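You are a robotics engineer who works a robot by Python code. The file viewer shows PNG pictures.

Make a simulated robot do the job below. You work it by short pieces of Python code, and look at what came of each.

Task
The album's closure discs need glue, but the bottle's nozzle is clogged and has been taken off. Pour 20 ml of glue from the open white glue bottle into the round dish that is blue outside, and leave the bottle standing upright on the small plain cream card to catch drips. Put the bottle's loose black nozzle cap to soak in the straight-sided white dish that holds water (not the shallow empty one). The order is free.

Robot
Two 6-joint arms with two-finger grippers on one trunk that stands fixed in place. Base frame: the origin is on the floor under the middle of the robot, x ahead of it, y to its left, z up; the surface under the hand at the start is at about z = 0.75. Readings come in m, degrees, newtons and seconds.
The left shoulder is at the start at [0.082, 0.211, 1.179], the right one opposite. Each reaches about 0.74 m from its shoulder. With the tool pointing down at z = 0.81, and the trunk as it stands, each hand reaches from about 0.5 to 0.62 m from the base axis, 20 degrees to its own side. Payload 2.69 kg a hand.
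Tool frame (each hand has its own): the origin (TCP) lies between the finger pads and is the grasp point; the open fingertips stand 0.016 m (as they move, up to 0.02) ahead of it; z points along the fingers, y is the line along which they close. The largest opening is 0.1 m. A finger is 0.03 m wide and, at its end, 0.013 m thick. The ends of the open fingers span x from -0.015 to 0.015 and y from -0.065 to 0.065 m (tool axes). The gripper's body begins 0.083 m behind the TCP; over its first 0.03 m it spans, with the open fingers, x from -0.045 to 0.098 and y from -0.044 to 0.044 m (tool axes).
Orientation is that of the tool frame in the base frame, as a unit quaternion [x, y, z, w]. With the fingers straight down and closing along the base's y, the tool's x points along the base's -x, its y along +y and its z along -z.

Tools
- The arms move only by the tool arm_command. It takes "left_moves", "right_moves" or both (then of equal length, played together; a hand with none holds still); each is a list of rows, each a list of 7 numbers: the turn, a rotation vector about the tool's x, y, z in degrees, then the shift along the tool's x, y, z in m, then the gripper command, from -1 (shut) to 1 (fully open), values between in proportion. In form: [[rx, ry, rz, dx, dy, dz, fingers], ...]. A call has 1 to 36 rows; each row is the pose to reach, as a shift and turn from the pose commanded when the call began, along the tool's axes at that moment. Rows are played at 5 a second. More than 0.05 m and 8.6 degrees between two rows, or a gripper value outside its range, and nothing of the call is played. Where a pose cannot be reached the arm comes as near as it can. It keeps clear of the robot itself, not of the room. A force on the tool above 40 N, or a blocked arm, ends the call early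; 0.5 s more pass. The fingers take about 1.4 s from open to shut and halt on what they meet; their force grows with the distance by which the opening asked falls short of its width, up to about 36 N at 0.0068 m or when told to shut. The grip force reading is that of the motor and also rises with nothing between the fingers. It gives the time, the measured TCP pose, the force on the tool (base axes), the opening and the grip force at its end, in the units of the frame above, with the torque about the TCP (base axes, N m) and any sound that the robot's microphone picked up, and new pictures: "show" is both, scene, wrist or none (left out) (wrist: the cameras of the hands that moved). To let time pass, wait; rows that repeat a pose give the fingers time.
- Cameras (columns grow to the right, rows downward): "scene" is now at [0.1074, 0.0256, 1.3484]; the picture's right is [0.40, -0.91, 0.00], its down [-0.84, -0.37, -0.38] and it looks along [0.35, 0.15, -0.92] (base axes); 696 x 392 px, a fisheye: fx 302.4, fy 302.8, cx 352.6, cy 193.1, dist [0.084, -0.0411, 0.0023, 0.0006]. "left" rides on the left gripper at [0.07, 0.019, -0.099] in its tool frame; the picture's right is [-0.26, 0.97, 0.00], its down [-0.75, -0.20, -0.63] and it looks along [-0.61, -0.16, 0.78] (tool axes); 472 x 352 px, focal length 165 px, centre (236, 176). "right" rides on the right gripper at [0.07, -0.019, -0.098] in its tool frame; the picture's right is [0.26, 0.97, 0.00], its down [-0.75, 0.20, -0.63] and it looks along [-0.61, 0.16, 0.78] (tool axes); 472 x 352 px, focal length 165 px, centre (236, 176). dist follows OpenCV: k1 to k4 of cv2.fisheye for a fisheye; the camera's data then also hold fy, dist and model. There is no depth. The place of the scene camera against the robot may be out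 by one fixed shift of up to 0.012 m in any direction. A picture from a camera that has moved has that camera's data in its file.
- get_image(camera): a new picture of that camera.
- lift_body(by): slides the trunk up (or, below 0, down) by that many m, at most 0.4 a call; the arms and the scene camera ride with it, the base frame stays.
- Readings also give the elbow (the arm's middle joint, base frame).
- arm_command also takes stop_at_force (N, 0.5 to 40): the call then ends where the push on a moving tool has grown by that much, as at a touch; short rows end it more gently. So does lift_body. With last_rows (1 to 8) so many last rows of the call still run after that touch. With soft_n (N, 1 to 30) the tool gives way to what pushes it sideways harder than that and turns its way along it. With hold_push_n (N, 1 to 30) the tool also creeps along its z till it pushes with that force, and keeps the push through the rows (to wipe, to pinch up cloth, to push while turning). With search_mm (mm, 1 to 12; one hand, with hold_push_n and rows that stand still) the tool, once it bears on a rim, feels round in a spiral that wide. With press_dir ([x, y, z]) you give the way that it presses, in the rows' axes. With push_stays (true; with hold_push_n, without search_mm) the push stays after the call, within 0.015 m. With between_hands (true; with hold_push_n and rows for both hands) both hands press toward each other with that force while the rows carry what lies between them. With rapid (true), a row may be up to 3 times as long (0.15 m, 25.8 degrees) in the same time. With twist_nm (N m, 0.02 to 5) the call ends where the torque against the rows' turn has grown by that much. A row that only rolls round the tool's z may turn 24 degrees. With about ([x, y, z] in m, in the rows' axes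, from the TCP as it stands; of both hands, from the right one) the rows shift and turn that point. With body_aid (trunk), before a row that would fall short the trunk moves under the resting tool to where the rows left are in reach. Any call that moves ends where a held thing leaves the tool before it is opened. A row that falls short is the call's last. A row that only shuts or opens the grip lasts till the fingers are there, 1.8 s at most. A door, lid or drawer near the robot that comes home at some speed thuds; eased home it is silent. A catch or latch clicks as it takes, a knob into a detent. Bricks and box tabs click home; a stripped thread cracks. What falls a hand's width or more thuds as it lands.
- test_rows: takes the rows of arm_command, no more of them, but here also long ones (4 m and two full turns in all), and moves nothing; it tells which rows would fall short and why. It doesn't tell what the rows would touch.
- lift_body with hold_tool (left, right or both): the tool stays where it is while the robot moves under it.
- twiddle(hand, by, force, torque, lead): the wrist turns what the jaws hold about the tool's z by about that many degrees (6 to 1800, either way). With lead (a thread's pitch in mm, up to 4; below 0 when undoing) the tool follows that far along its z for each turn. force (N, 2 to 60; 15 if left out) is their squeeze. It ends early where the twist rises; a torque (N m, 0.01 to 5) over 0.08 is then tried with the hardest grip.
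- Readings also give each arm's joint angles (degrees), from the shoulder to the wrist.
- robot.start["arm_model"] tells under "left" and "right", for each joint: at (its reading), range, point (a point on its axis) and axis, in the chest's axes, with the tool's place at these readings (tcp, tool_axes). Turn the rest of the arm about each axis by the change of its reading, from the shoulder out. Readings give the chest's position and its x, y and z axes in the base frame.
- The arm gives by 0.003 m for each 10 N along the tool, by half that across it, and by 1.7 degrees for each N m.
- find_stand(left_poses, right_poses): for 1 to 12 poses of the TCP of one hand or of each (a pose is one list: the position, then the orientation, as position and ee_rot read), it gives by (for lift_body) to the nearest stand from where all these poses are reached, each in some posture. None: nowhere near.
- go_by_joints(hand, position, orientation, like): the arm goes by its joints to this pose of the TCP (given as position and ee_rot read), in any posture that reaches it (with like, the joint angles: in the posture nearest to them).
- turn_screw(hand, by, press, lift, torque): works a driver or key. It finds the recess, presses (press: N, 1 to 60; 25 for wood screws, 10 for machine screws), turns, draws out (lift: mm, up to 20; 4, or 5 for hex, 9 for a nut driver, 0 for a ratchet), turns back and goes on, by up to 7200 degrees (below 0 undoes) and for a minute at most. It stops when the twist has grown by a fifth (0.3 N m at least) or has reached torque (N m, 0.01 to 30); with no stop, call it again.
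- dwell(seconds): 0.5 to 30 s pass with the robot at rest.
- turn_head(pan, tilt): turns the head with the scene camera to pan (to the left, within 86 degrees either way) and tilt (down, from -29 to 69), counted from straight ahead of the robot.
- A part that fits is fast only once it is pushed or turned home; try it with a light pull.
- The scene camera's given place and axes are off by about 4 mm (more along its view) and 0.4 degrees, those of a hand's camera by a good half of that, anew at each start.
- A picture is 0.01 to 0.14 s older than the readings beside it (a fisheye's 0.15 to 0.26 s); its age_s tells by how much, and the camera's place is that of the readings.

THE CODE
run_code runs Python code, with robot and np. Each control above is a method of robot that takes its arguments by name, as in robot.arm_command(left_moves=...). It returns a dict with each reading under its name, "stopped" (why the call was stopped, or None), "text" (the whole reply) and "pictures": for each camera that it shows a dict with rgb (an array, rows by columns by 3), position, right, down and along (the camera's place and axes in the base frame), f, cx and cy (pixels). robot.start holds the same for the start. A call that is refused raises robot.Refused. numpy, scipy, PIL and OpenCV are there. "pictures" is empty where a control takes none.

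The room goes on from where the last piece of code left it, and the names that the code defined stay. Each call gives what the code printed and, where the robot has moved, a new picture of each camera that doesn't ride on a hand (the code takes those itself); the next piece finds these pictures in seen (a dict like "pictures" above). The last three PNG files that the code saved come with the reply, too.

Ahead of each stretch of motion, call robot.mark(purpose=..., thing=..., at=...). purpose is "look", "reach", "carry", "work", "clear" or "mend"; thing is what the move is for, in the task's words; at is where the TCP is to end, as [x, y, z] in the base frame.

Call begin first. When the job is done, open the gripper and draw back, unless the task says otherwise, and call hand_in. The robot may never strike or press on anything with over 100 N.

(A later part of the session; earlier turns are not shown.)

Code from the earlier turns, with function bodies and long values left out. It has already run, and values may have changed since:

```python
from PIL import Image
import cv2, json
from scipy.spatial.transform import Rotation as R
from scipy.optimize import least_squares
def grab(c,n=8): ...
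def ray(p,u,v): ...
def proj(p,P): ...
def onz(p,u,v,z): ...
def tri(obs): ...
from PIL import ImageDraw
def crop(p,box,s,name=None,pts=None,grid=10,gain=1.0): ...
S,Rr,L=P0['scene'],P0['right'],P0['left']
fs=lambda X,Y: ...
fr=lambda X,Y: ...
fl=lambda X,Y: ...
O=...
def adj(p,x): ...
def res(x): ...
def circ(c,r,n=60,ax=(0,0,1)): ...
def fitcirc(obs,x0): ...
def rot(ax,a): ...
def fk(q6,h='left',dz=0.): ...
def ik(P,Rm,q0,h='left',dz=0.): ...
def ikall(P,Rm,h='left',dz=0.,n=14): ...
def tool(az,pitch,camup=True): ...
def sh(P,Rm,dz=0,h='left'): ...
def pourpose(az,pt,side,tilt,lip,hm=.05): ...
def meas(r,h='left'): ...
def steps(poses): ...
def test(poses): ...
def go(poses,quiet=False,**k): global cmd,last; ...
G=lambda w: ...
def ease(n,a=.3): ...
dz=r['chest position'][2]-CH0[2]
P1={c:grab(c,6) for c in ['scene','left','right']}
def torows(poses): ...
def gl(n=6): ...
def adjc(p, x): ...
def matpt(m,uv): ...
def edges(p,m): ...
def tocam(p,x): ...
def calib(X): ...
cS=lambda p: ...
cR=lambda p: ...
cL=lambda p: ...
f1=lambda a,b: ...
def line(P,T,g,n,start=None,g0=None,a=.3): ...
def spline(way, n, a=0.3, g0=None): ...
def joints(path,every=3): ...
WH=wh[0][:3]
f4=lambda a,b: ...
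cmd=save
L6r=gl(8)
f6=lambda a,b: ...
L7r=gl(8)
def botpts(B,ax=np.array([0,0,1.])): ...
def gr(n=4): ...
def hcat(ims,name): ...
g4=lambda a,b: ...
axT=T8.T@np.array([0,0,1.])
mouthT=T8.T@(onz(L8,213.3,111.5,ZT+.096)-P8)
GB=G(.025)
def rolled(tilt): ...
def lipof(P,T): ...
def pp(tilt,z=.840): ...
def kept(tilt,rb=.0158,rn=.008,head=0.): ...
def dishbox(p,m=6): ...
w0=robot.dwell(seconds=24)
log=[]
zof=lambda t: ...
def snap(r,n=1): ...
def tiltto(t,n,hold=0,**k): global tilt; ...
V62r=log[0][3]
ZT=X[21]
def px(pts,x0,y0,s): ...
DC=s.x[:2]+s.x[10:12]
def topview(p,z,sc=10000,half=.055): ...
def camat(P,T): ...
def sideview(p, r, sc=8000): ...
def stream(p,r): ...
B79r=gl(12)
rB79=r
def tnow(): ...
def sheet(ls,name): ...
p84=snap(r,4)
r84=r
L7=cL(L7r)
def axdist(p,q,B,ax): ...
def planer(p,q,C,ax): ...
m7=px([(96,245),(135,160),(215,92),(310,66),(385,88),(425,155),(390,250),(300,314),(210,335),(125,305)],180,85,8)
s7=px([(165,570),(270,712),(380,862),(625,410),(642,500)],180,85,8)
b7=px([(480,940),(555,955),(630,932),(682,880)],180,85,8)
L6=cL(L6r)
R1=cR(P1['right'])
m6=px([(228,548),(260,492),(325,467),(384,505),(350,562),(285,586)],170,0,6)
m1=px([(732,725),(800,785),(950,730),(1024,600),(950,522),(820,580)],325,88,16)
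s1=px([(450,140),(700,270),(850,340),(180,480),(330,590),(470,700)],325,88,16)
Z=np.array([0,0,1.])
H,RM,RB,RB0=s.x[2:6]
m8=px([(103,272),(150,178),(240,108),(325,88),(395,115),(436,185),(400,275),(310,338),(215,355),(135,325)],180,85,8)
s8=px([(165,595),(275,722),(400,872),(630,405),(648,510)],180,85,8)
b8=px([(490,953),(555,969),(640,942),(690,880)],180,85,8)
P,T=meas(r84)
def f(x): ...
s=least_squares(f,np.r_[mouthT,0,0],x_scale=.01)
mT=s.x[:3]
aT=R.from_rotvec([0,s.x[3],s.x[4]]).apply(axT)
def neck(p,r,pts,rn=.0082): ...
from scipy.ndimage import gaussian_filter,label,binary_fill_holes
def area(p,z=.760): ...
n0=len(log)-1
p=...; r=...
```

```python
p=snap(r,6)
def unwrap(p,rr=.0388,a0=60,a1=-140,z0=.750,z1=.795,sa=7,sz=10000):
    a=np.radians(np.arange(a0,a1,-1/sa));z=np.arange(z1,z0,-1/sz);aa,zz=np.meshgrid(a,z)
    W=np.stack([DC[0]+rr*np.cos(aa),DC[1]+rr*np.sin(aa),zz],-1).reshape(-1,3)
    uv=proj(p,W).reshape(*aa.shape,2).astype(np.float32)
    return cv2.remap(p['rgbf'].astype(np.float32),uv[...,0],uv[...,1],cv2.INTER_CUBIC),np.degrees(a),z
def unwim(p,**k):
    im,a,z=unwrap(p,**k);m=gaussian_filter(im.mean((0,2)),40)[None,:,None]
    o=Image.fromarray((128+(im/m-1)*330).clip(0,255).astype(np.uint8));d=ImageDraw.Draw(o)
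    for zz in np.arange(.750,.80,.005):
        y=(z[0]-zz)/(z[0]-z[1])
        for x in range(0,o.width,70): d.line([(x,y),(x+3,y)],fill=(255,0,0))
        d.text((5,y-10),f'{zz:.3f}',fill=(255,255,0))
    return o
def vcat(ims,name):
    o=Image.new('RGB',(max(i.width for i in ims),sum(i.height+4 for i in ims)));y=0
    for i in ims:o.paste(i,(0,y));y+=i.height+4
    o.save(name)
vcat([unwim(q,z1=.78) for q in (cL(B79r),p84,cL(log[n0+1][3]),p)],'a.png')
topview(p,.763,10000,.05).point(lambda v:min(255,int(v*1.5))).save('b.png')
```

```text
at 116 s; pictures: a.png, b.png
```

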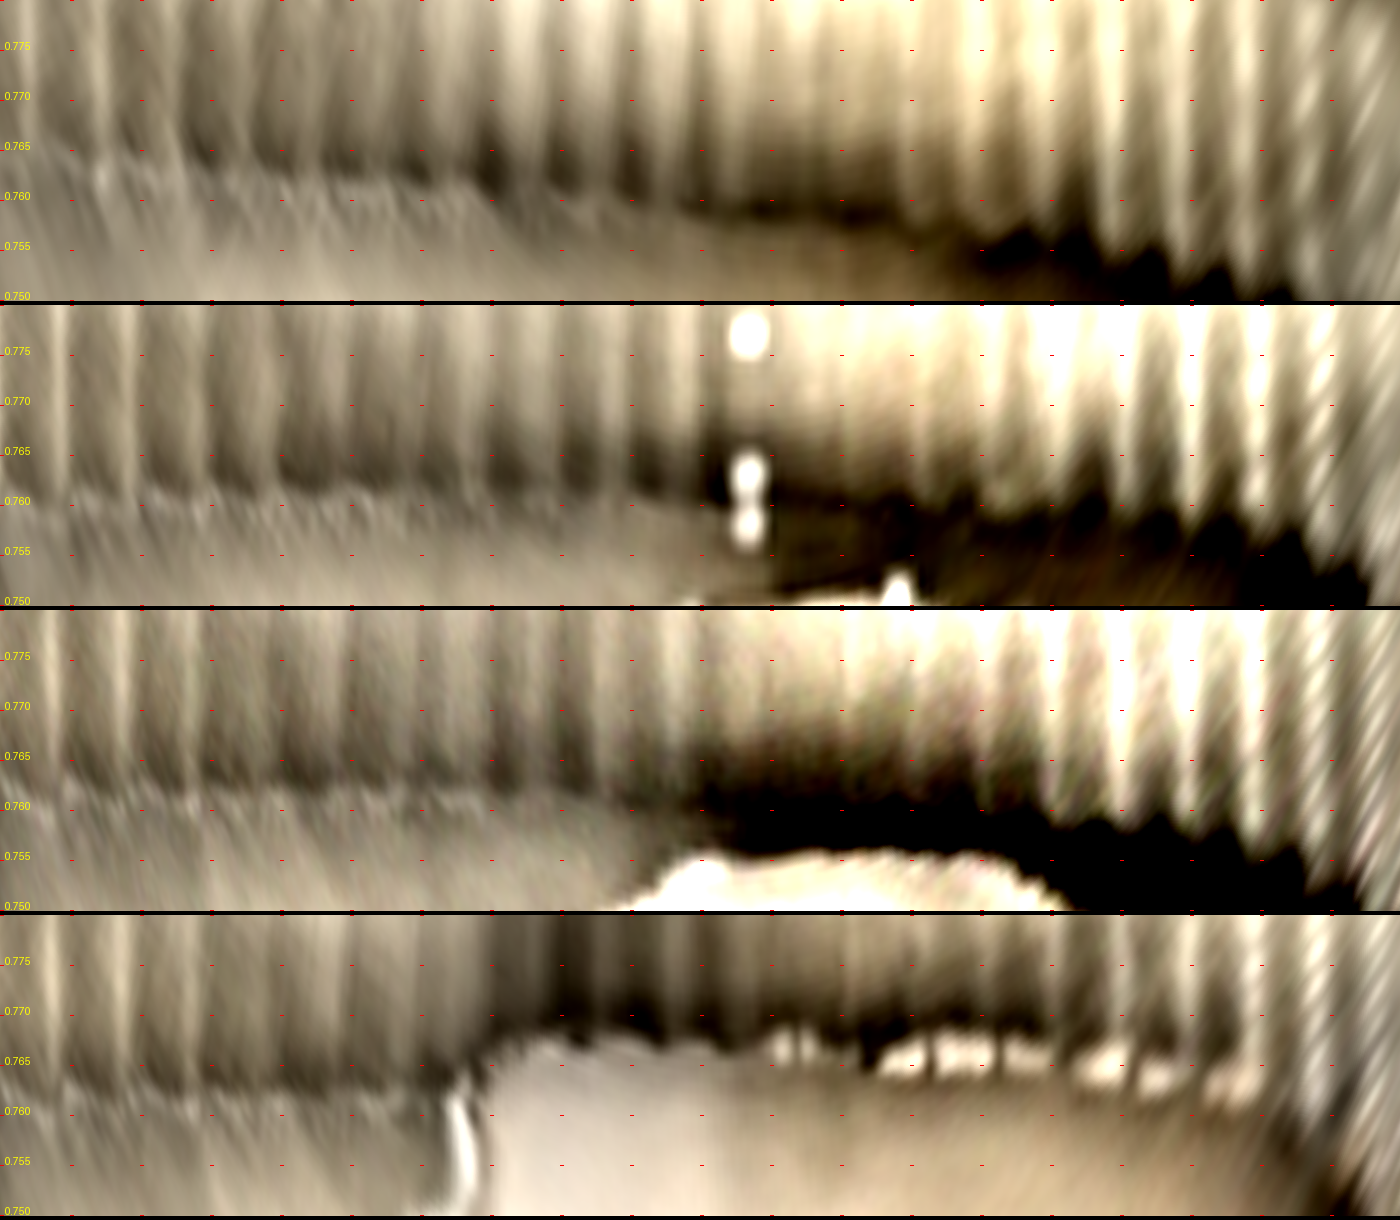

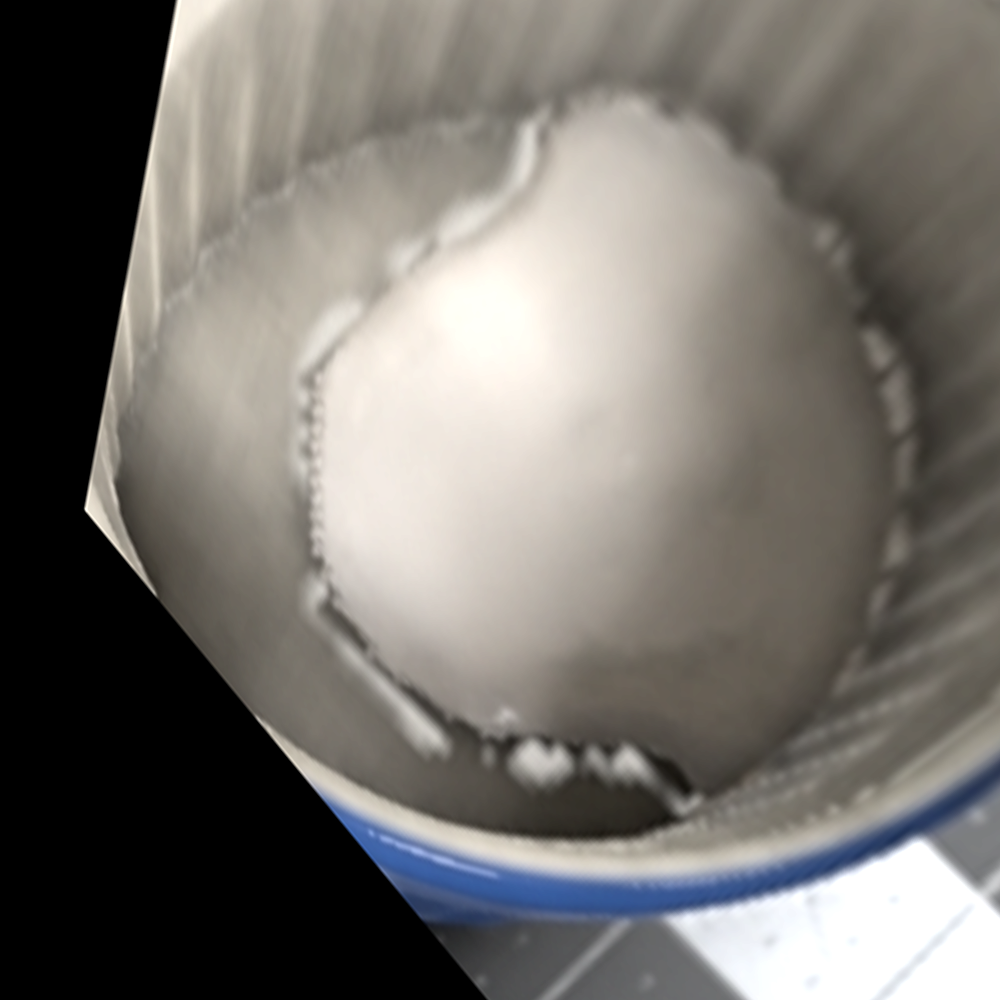

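```python
P,T=meas(r84);Bc=lambda p:np.stack([p['right'],p['down'],p['along']],1)
mC=Bc(p84).T@(P+T@mT-p84['position']);aC=Bc(p84).T@(T@aT)
def neckview(p,rn=.0082,sc=25000,label=''):
    M=p['position']+Bc(p)@mC;ax=Bc(p)@aC;ax/=np.linalg.norm(ax)
    dn=np.array([0,0,-1.])+ax*ax[2];dn/=np.linalg.norm(dn);sd=np.cross(ax,dn)
    if sd@(M-p['position'])<0: sd=-sd
    s=np.arange(0,.016,1/sc);h=np.arange(.010,0,-1/sc);ss,h2=np.meshgrid(s,h)
    W=M-ss[...,None]*ax+(rn-h2)[...,None]*dn+np.sqrt(rn**2-(rn-h2)**2)[...,None]*sd
    uv=proj(p,W.reshape(-1,3)).reshape(*ss.shape,2).astype(np.float32)
    im=cv2.remap(p['rgbf'].astype(np.float32),uv[...,0],uv[...,1],cv2.INTER_CUBIC)
    o=Image.fromarray((140+(im/np.median(im)-1)*400).clip(0,255).astype(np.uint8));d=ImageDraw.Draw(o)
    for k in range(1,10):
        for j in range(0,16,2): d.point([(j*25,250-k*25),(j*25+1,250-k*25)],fill=(255,0,0))
        d.text((2,250-k*25-10),str(k),fill=(255,0,0))
    d.text((40,2),f'{label} true {np.degrees(np.arccos(ax[2])):.1f}',fill=(0,0,255));return o
sel=[(78,log[6][3]),(79.5,B79r)]+[(f'{l[1]} t{l[0]}',l[3]) for l in [log[i] for i in (9,10,11,14,15,16,17,18,20,21)]]
o=Image.new('RGB',(4*405,3*255))
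for i,(lb,q) in enumerate(sel): o.paste(neckview(cL(q),label=str(lb)),(405*(i%4),255*(i//4)))
o.save('a.png')
for t in (80,81.8,83,84.6,88,90,91,92,93):
    print(t,[round(kept(t,.016,.0082,(d-.012/np.tan(np.radians(t)))*np.sin(np.radians(t))),1) for d in (.003,.004,.005,.006,.007)])
```

```text
80 [37.6, 40.2, 42.8, 45.3, 47.8]
81.8 [34.3, 37.0, 39.6, 42.2, 44.8]
83 [32.0, 34.7, 37.4, 40.1, 42.7]
84.6 [29.0, 31.7, 34.4, 37.1, 39.9]
88 [22.6, 25.3, 28.0, 30.7, 33.5]
90 [18.9, 21.6, 24.2, 27.0, 29.7]
91 [17.2, 19.8, 22.4, 25.1, 27.8]
92 [15.5, 18.0, 20.6, 23.3, 26.0]
93 [13.8, 16.3, 18.8, 21.5, 24.1]
at 116 s; pictures: a.png
```

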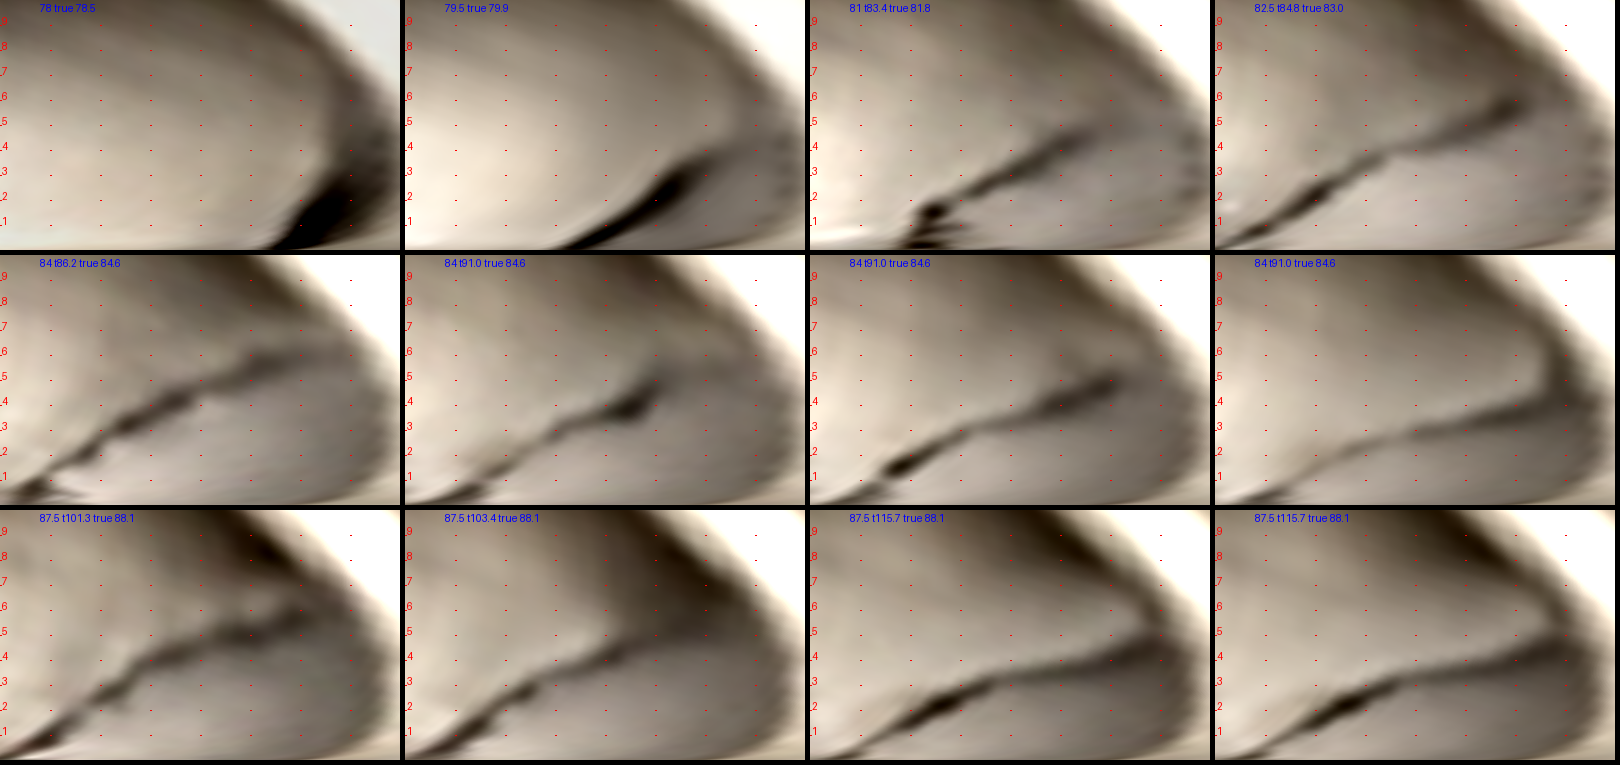

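```python
robot.mark(purpose='work',thing='white glue bottle',at=pp(90.7)[0].round(4).tolist())
n1=len(log)
r=tiltto(90.7,6,3);p=snap(r)
for d in (2,2,2):
    r=robot.dwell(seconds=d);p=snap(r,2);print(r['time_s'],r['left_mean force'])
sheet(log[n1-1:],'b.png')
hcat([neckview(cL(l[3]),label=str(l[0])) for l in log[n1:]],'a.png')
vcat([unwim(cL(l[3]),z1=.78) for l in (log[n1],log[-1])],'c.png')
```

```text
117.6 None tilt 90.78 lip [0.4102 0.5978 0.8334] 0.0274 8.8 [0.21, -0.02, -0.18] []
119.7 [0.28, 0.05, -0.3]
121.8 [-0.04, 0.02, -0.29]
124.0 [-0.14, 0.0, -0.33]
at 124 s; pictures: scene, b.png, a.png, c.png
```

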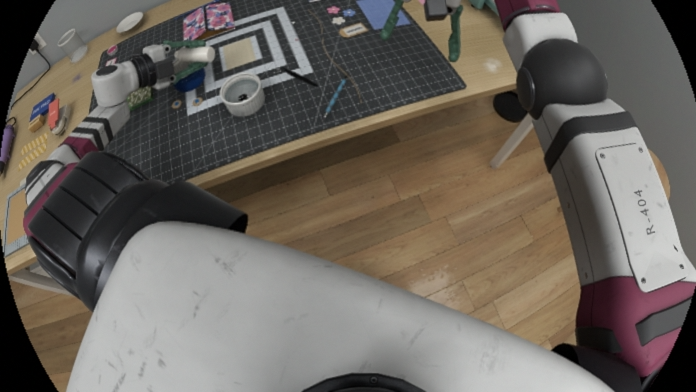

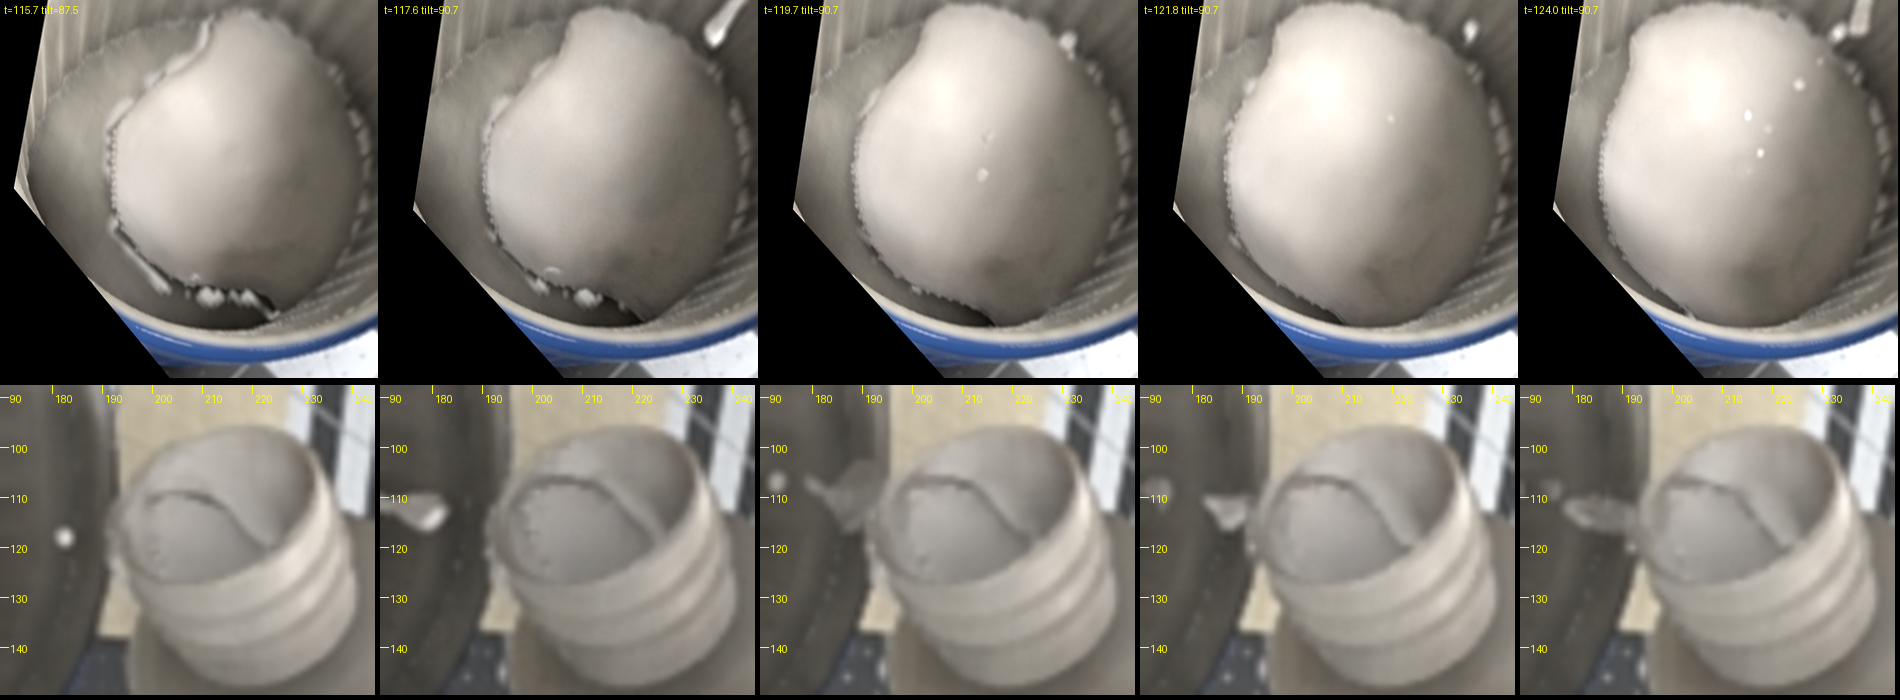

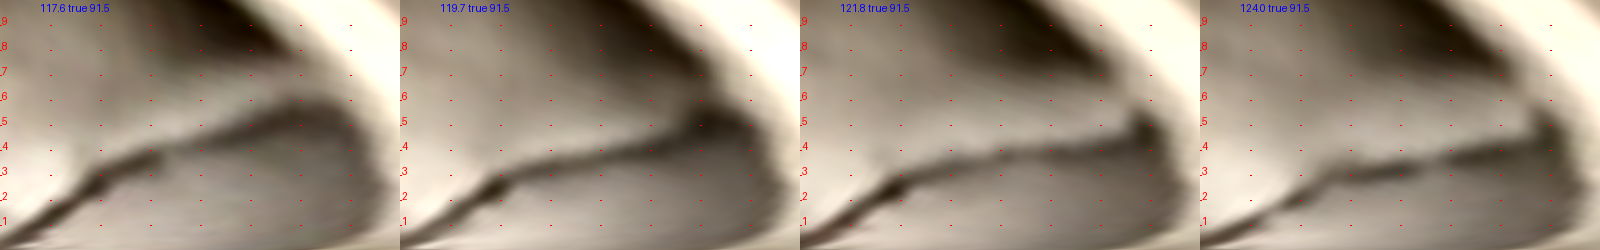

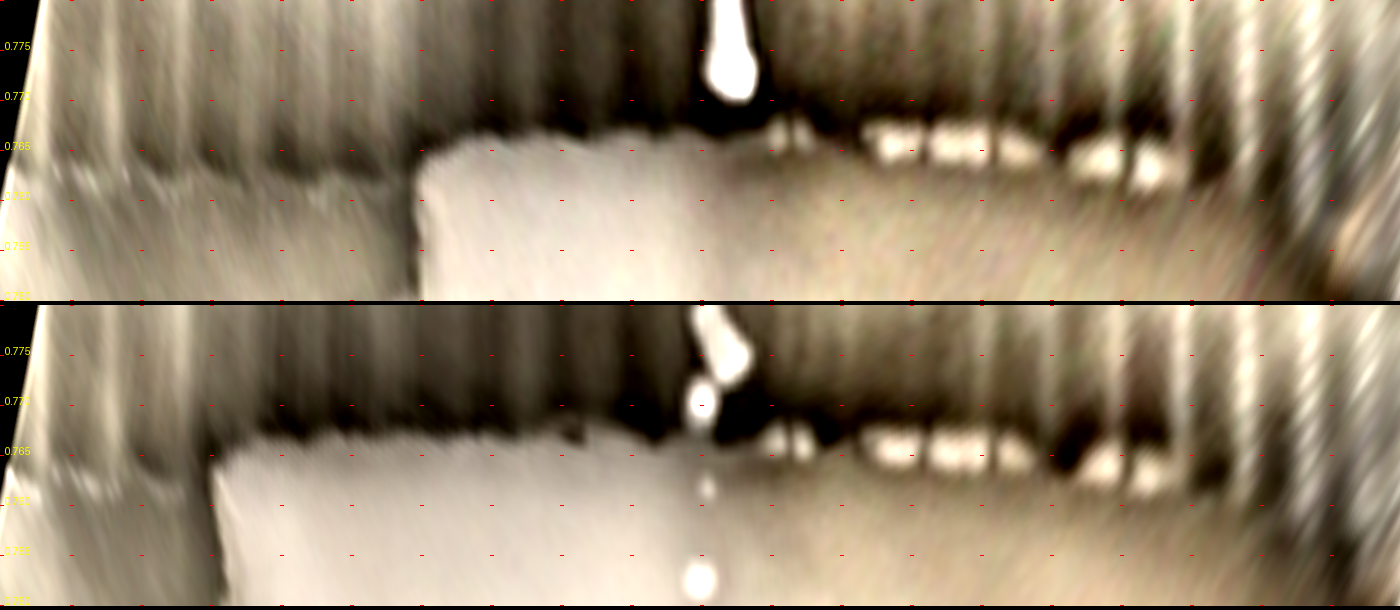

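```python
robot.mark(purpose='work',thing='white glue bottle',at=pp(62,zof(62))[0].round(4).tolist())
pend=snap(r)
r=tiltto(62,6,5);p=snap(r,4)
crop(p,(20,60,280,230),5,'a.png');sheet(log[-3:],'b.png')
hcat([neckview(pend)],'c.png')
```

```text
126.4 None tilt 62.15 lip [0.411  0.598  0.8651] 0.0274 8.6 [0.13, 0.05, -0.19] []
at 127 s; pictures: scene, a.png, b.png, c.png
```

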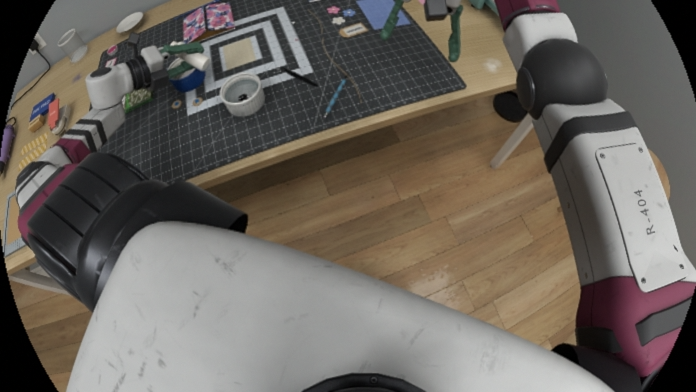

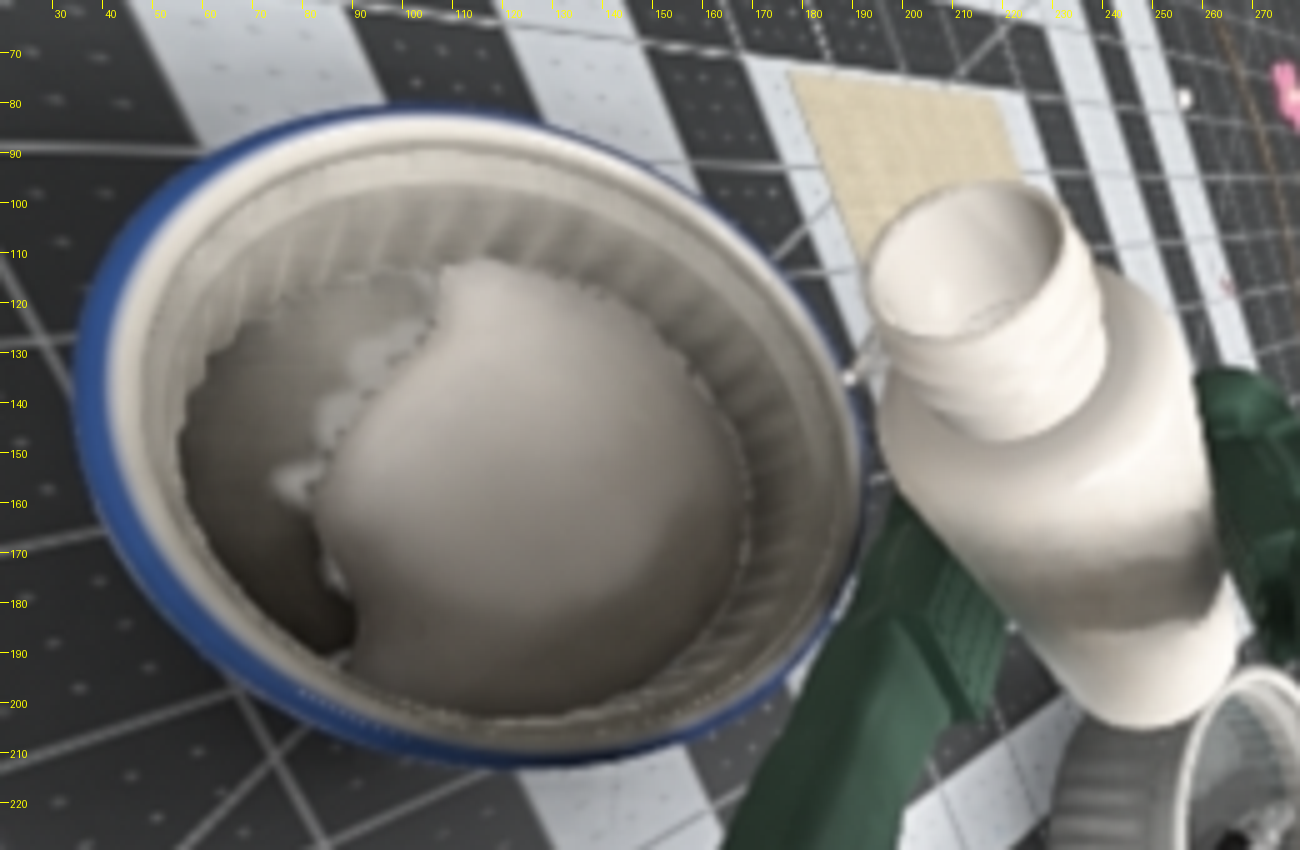

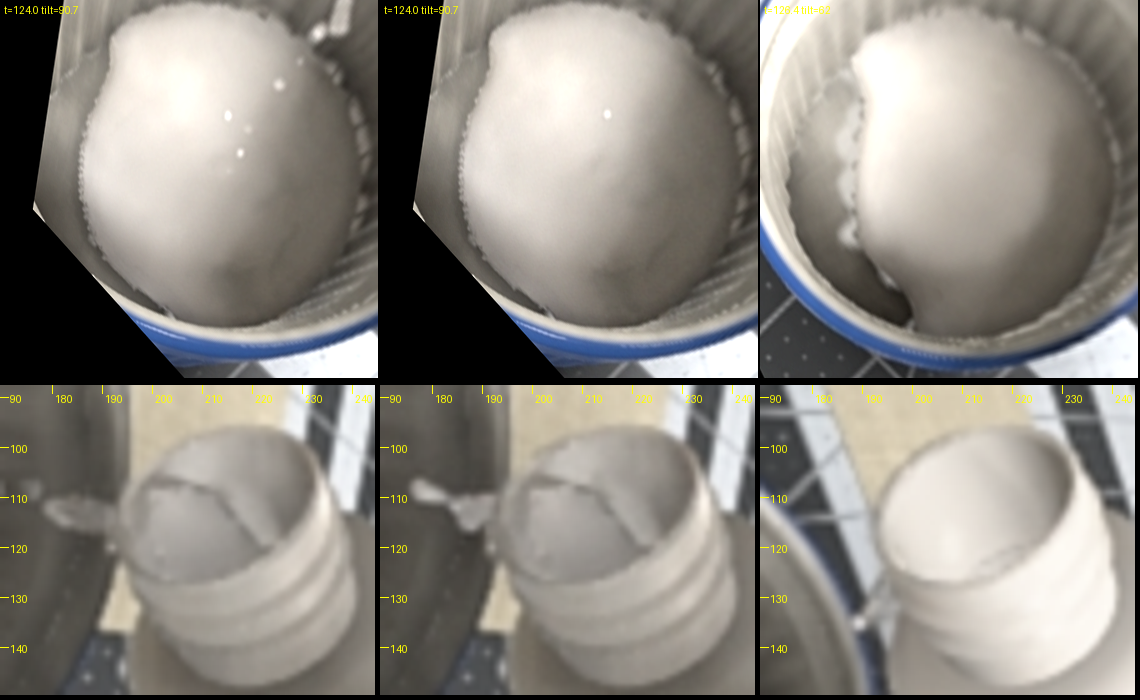

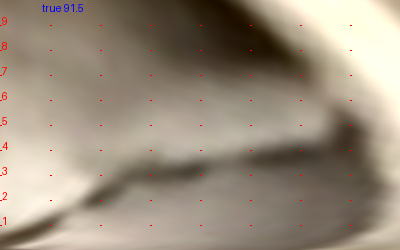

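```python
w1=robot.dwell(seconds=24);print(w1['left_mean force'],w1['right_mean force'],'before',w0['left_mean force'])
p=snap(w1,10)
hcat([crop(cL(V62r),(25,70,245,225),4),crop(p,(25,70,245,225),4)],'a.png')
vcat([unwim(q,z1=.80) for q in (cL(V62r),p)],'b.png')
hcat([topview(cL(V62r),.7595,8000,.05).point(lambda v:min(255,int(v*1.4))),topview(p,.763,8000,.05).point(lambda v:min(255,int(v*1.4)))],'c.png')
```

```text
[-0.04, -0.01, -0.38] [-0.01, -0.05, -0.01] before [0.03, 0.0, -0.57]
at 154 s; pictures: scene, a.png, b.png, c.png
```

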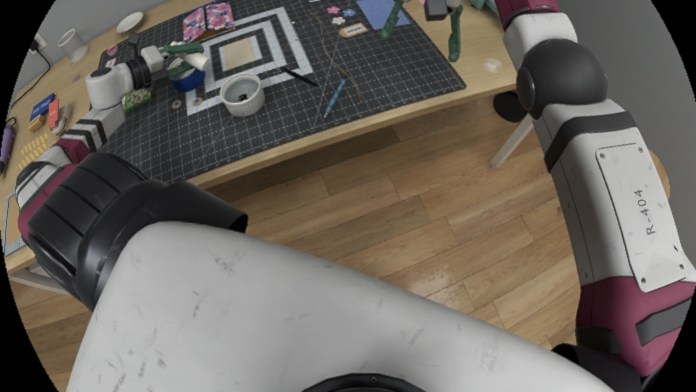

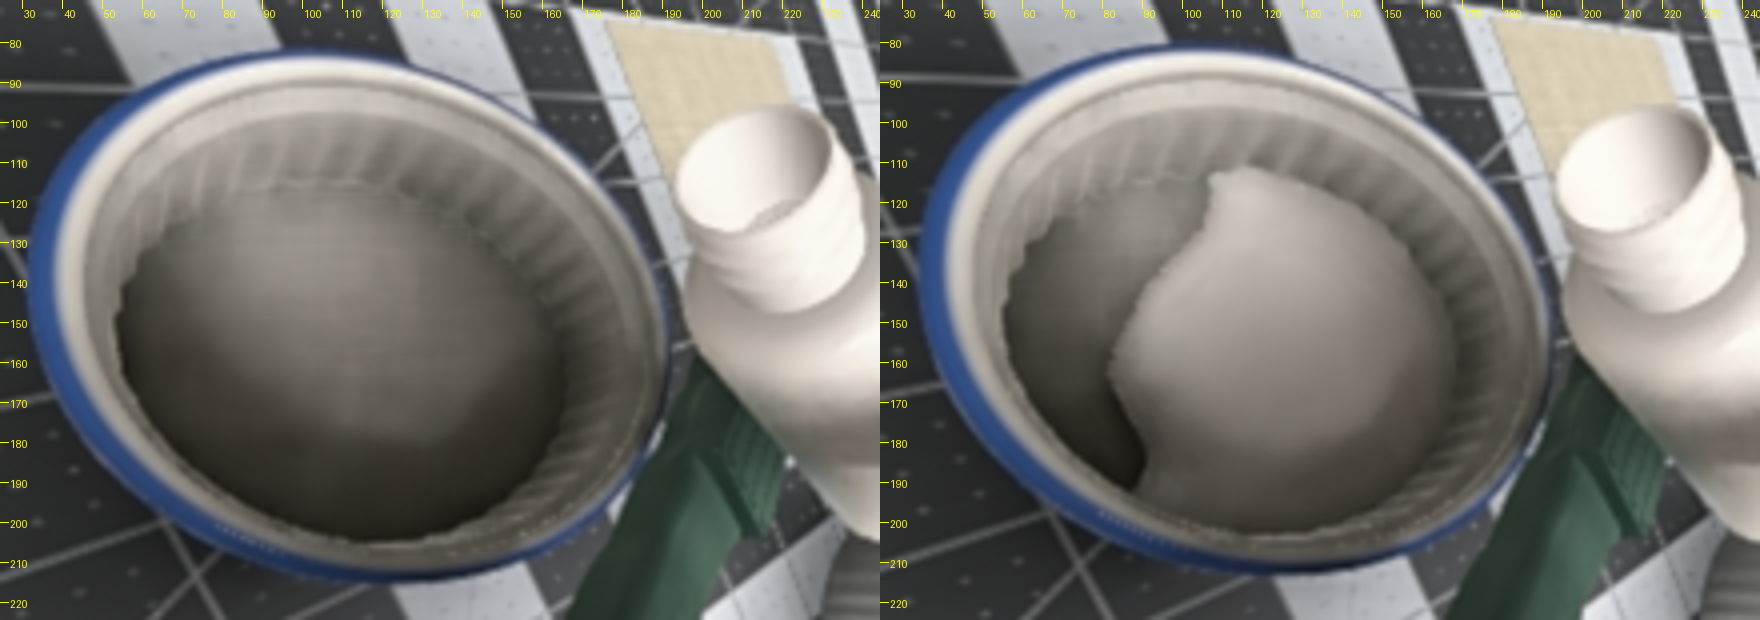

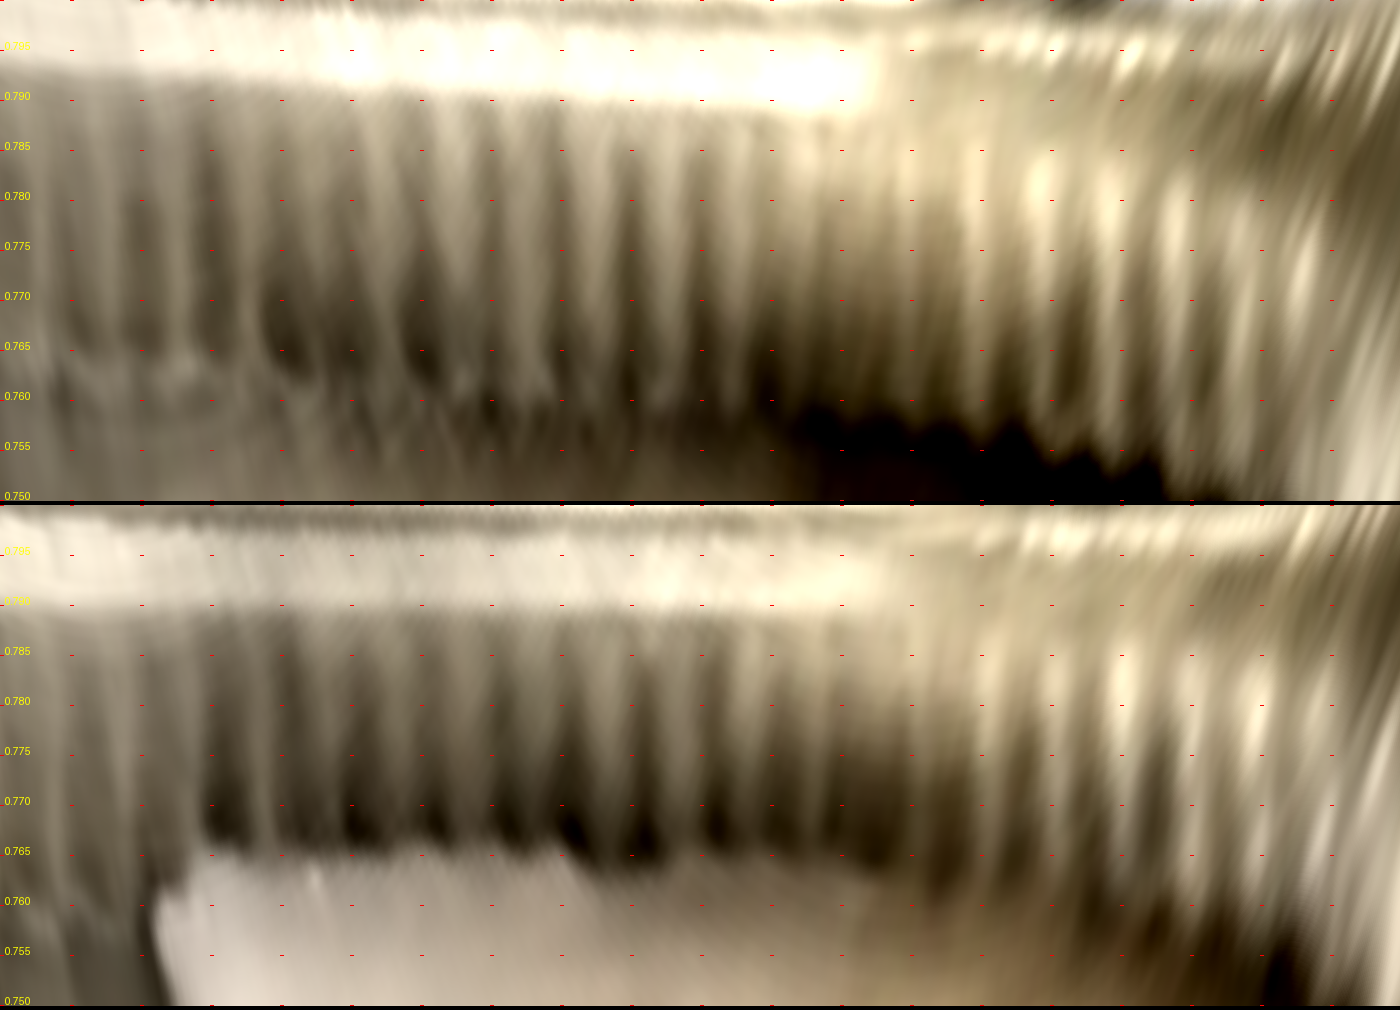

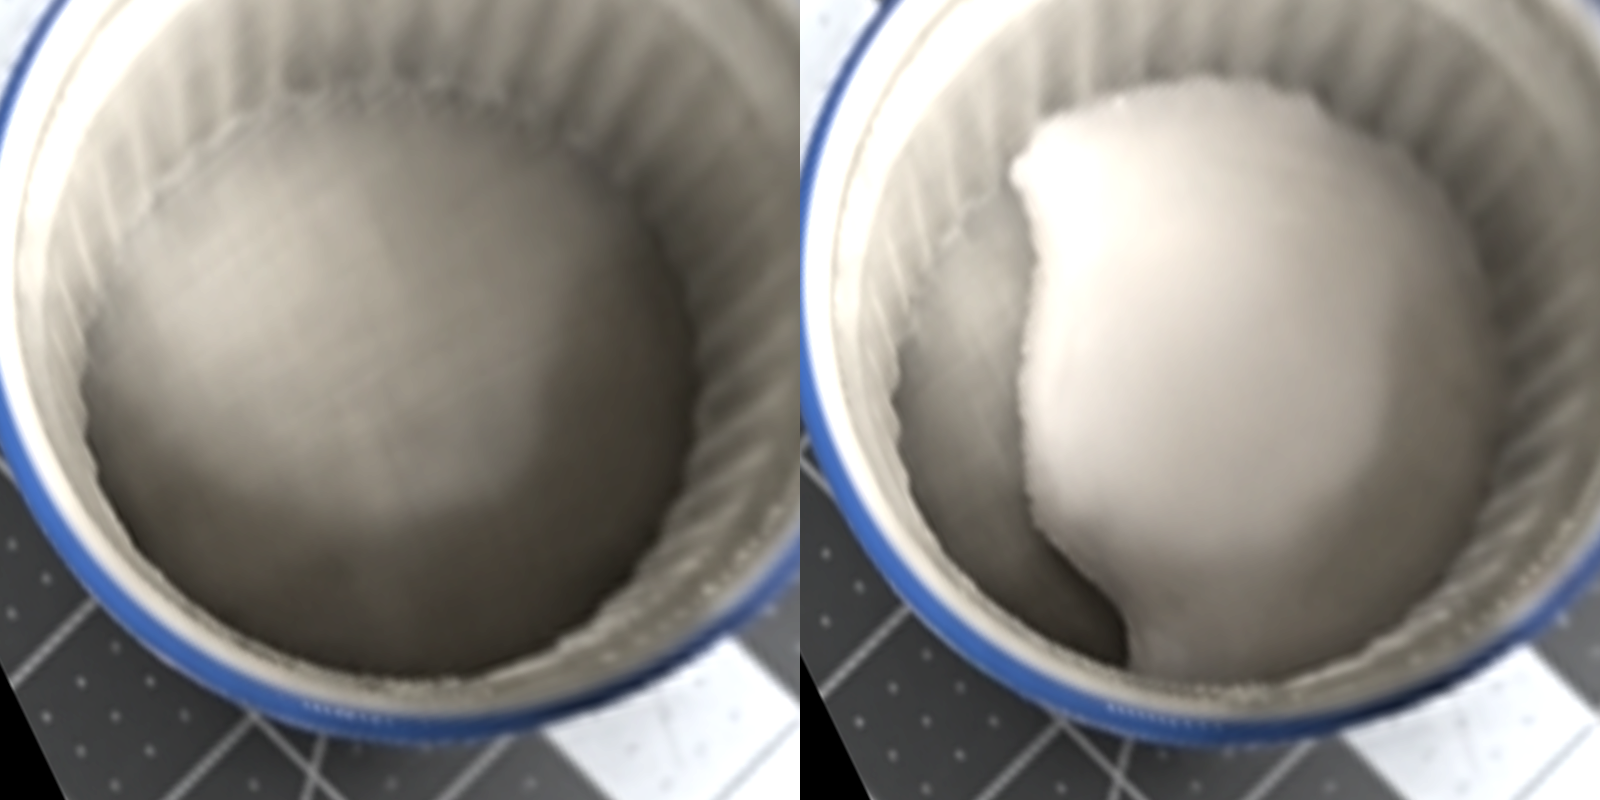

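```python
L6=cL(L6r);cc=np.array([onz(L6,a/3-.5,b/3-.5,ZT) for a,b in [(186,531),(291,581),(171,752),(74,668)]]);print(cc.round(4),cc.mean(0))
cc2=np.array([onz(cR(Rr),*O[k][1][1:],ZT) for k in('cnr','cnl','cfl','cfr')]);print(cc2.mean(0))
CARD=(cc.mean(0)+cc2.mean(0))/2
T=tool(4,25);b=T@aT;b/=np.linalg.norm(b);Tp=R.from_rotvec(np.cross(b,[0,0,1])).as_matrix()@T
baseT=mT-aT*H
Pp=CARD+[.003,0,.0005]-Tp@baseT;print(Pp)
Tm=tool(-12,25)
path=spline([(cmd[0]+[.005,.015,.015],rolled(25),GB),([.47,.55,.875],Tm,GB),(Pp+[0,0,.075],tool(-5,25),GB),(Pp+[0,0,.012],Tp,GB)],18,a=.3)
joints(path,1);test(path)
def clear(P,T):
    pts=np.vstack([circ([0,0,-d],.046,24) for d in (.083,.1,.13,.16,.2)]+[[[x,y,-.077] for x in(-.015,.015) for y in(-.052,.052)],circ(baseT,.017,16,aT)])@T.T+P
    o=[]
    for c in (DC,WH[:2]):
        dr=np.maximum(np.linalg.norm(pts[:,:2]-c,axis=1)-.046,0);o.append(round(float(np.hypot(dr,np.maximum(pts[:,2]-.799,0)).min()),3))
    return o
print([clear(p_,t_) for p_,t_,_ in path],clear(Pp,Tp))
```

```text
[[0.5904 0.5376 0.7525]
 [0.5247 0.4677 0.7525]
 [0.4666 0.5234 0.7525]
 [0.5347 0.5928 0.7525]] [0.52909418 0.53035844 0.75250431]
[0.52848169 0.52933792 0.75250431]
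[0.53426518 0.5298829  0.79417478]
0 [0.416 0.545 0.844] [-21.  71.  73. -22.  35. -29.] 0.0
1 [0.416 0.546 0.845] [-21.  71.  73. -22.  35. -31.] 0.0
2 [0.417 0.547 0.847] [-20.  71.  73. -22.  35. -34.] 0.0
3 [0.419 0.548 0.848] [-20.  71.  72. -22.  36. -38.] 0.0
4 [0.421 0.55  0.851] [-19.  71.  72. -23.  36. -44.] 0.0
5 [0.426 0.551 0.854] [-18.  71.  71. -24.  36. -49.] 0.0
6 [0.432 0.551 0.856] [-17.  71.  70. -26.  36. -54.] 0.0
7 [0.439 0.551 0.859] [-15.  71.  70. -29.  36. -58.] 0.0
8 [0.449 0.55  0.861] [-12.  70.  69. -33.  35. -62.] 0.0
9 [0.461 0.549 0.863] [-10.  70.  68. -37.  35. -64.] 0.0
10 [0.476 0.546 0.863] [ -6.  68.  67. -44.  34. -65.] 0.0
11 [0.494 0.541 0.86 ] [ -2.  66.  66. -51.  32. -65.] 0.0
12 [0.512 0.536 0.852] [  2.  63.  65. -60.  30. -62.] 0.0
13 [0.525 0.533 0.84 ] [  4.  60.  63. -67.  27. -59.] 0.0
14 [0.531 0.531 0.827] [  6.  57.  63. -72.  25. -56.] 0.0
15 [0.534 0.53  0.817] [  6.  56.  62. -74.  23. -55.] 0.0
16 [0.534 0.53  0.81 ] [  6.  54.  62. -76.  22. -54.] 0.0
17 [0.534 0.53  0.806] [  6.  54.  61. -76.  21. -54.] 0.0
18 (np.float64(0.0206851559685774), np.float64(6.886966689320084))
every row is in reach
[[0.04, 0.058], [0.038, 0.059], [0.035, 0.06], [0.031, 0.062], [0.027, 0.064], [0.023, 0.066], [0.02, 0.069], [0.02, 0.073], [0.022, 0.077], [0.027, 0.082], [0.033, 0.088], [0.044, 0.093], [0.048, 0.081], [0.037, 0.07], [0.029, 0.06], [0.022, 0.051], [0.018, 0.046], [0.016, 0.044]] [0.008, 0.036]
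at 156 s; pictures: scene
```

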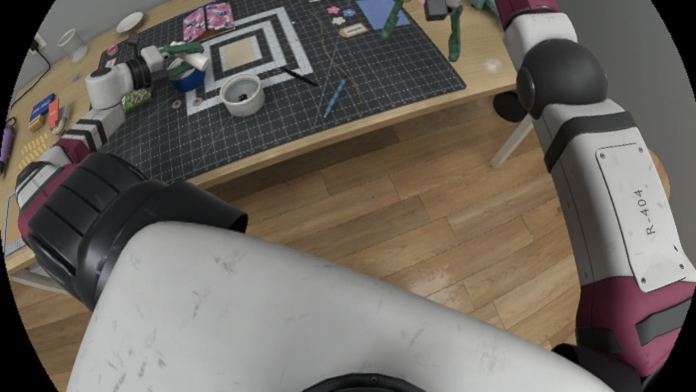

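```python
def clear(P,T):
    pts=np.vstack([circ([0,0,-d],.046,24) for d in (.083,.1,.13,.16,.2)]+[[[-.045,y,-d] for d in(.083,.098,.113) for y in(-.044,.044)],[[x,y,-.077] for x in(-.015,.015) for y in(-.052,.052)],circ(baseT,.017,16,aT)])@T.T+P
    o=[]
    for c in (DC,WH[:2]):
        dr=np.maximum(np.linalg.norm(pts[:,:2]-c,axis=1)-.0455,0);o.append(round(float(np.hypot(dr,np.maximum(pts[:,2]-.799,0)).min()),3))
    return o
T=tool(9,25);b=T@aT;b/=np.linalg.norm(b);Tp=R.from_rotvec(np.cross(b,[0,0,1])).as_matrix()@T
for dx,dy in ((0,0),(0,-.004),(-.008,-.005),(.008,-.002),(-.012,-.006)):
    print(dx,dy,clear(CARD+[dx,dy,.0005]-Tp@baseT,Tp))
Pp=CARD+[-.006,-.005,.0005]-Tp@baseT;print(Pp)
path=spline([(cmd[0]+[.005,.015,.03],rolled(28),GB),([.48,.55,.885],Tm,GB),(Pp+[0.005,0,.075],tool(-3,25),GB),(Pp+[0,0,.010],Tp,GB)],19,a=.3)
joints(path,2);test(path);print([clear(p_,t_) for p_,t_,_ in path],clear(Pp,Tp))
for P_,T_ in ((Pp,Tp),(Pp+[-.03,-.004,.03],Tp),(Pp+[-.05,-.008,.06],tool(7,30)),(Pp+[-.07,-.015,.13],tool(0,40))): sh(P_,T_,dz);print()
S9=grab('scene',3);crop(S9,(60,20,280,130),7,'a.png',gain=1.3)
```

```text
0 0 [0.0, 0.014]
0 -0.004 [0.004, 0.01]
-0.008 -0.005 [0.004, 0.007]
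0.008 -0.002 [0.004, 0.016]
-0.012 -0.006 [0.004, 0.005]
[0.52525273 0.52509867 0.79417478]
0 [0.416 0.545 0.845] [-21.  71.  73. -22.  35. -29.] 0.0
2 [0.417 0.547 0.849] [-21.  71.  73. -21.  35. -34.] 0.0
4 [0.422 0.55  0.856] [-20.  72.  73. -22.  35. -42.] 0.0
6 [0.432 0.551 0.864] [-17.  73.  72. -25.  35. -51.] 0.0
8 [0.449 0.55  0.87 ] [-13.  72.  70. -31.  35. -58.] 0.0
10 [0.472 0.545 0.871] [ -8.  70.  69. -42.  33. -62.] 0.0
12 [0.503 0.536 0.861] [ -1.  65.  68. -59.  28. -58.] 0.0
14 [0.522 0.527 0.834] [  2.  60.  68. -78.  22. -45.] 0.0
16 [0.526 0.525 0.813] [  3.  57.  68. -91.  18. -35.] 0.0
18 [0.525 0.525 0.804] [  3.  56.  68. -96.  17. -30.] 0.0
19 (np.float64(0.018586876833577078), np.float64(6.560210016439047))
every row is in reach
[[0.041, 0.058], [0.039, 0.06], [0.037, 0.062], [0.034, 0.065], [0.031, 0.067], [0.029, 0.07], [0.028, 0.073], [0.029, 0.076], [0.031, 0.08], [0.034, 0.084], [0.039, 0.089], [0.045, 0.085], [0.054, 0.071], [0.042, 0.055], [0.029, 0.041], [0.017, 0.03], [0.008, 0.022], [0.004, 0.016], [0.004, 0.013]] [0.004, 0.008]
     [  3.  54.  66. -93.  16. -35.] elbow [0.11 0.45 0.91]
     [   2.   46.   89.   28.  -27. -161.] elbow [0.11 0.42 0.88]

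     [  -5.   65.   78. -104.   15.  -12.] elbow [0.08 0.47 0.95]
     [  -6.   53.   99.   23.  -28. -148.] elbow [0.07 0.44 0.9 ]

     [ -10.   76.   85. -100.   19.   -3.] elbow [0.07 0.49 1.  ]
     [ -12.   66.  107.   31.  -32. -141.] elbow [0.05 0.47 0.95]
at 160 s; pictures: scene, a.png
```

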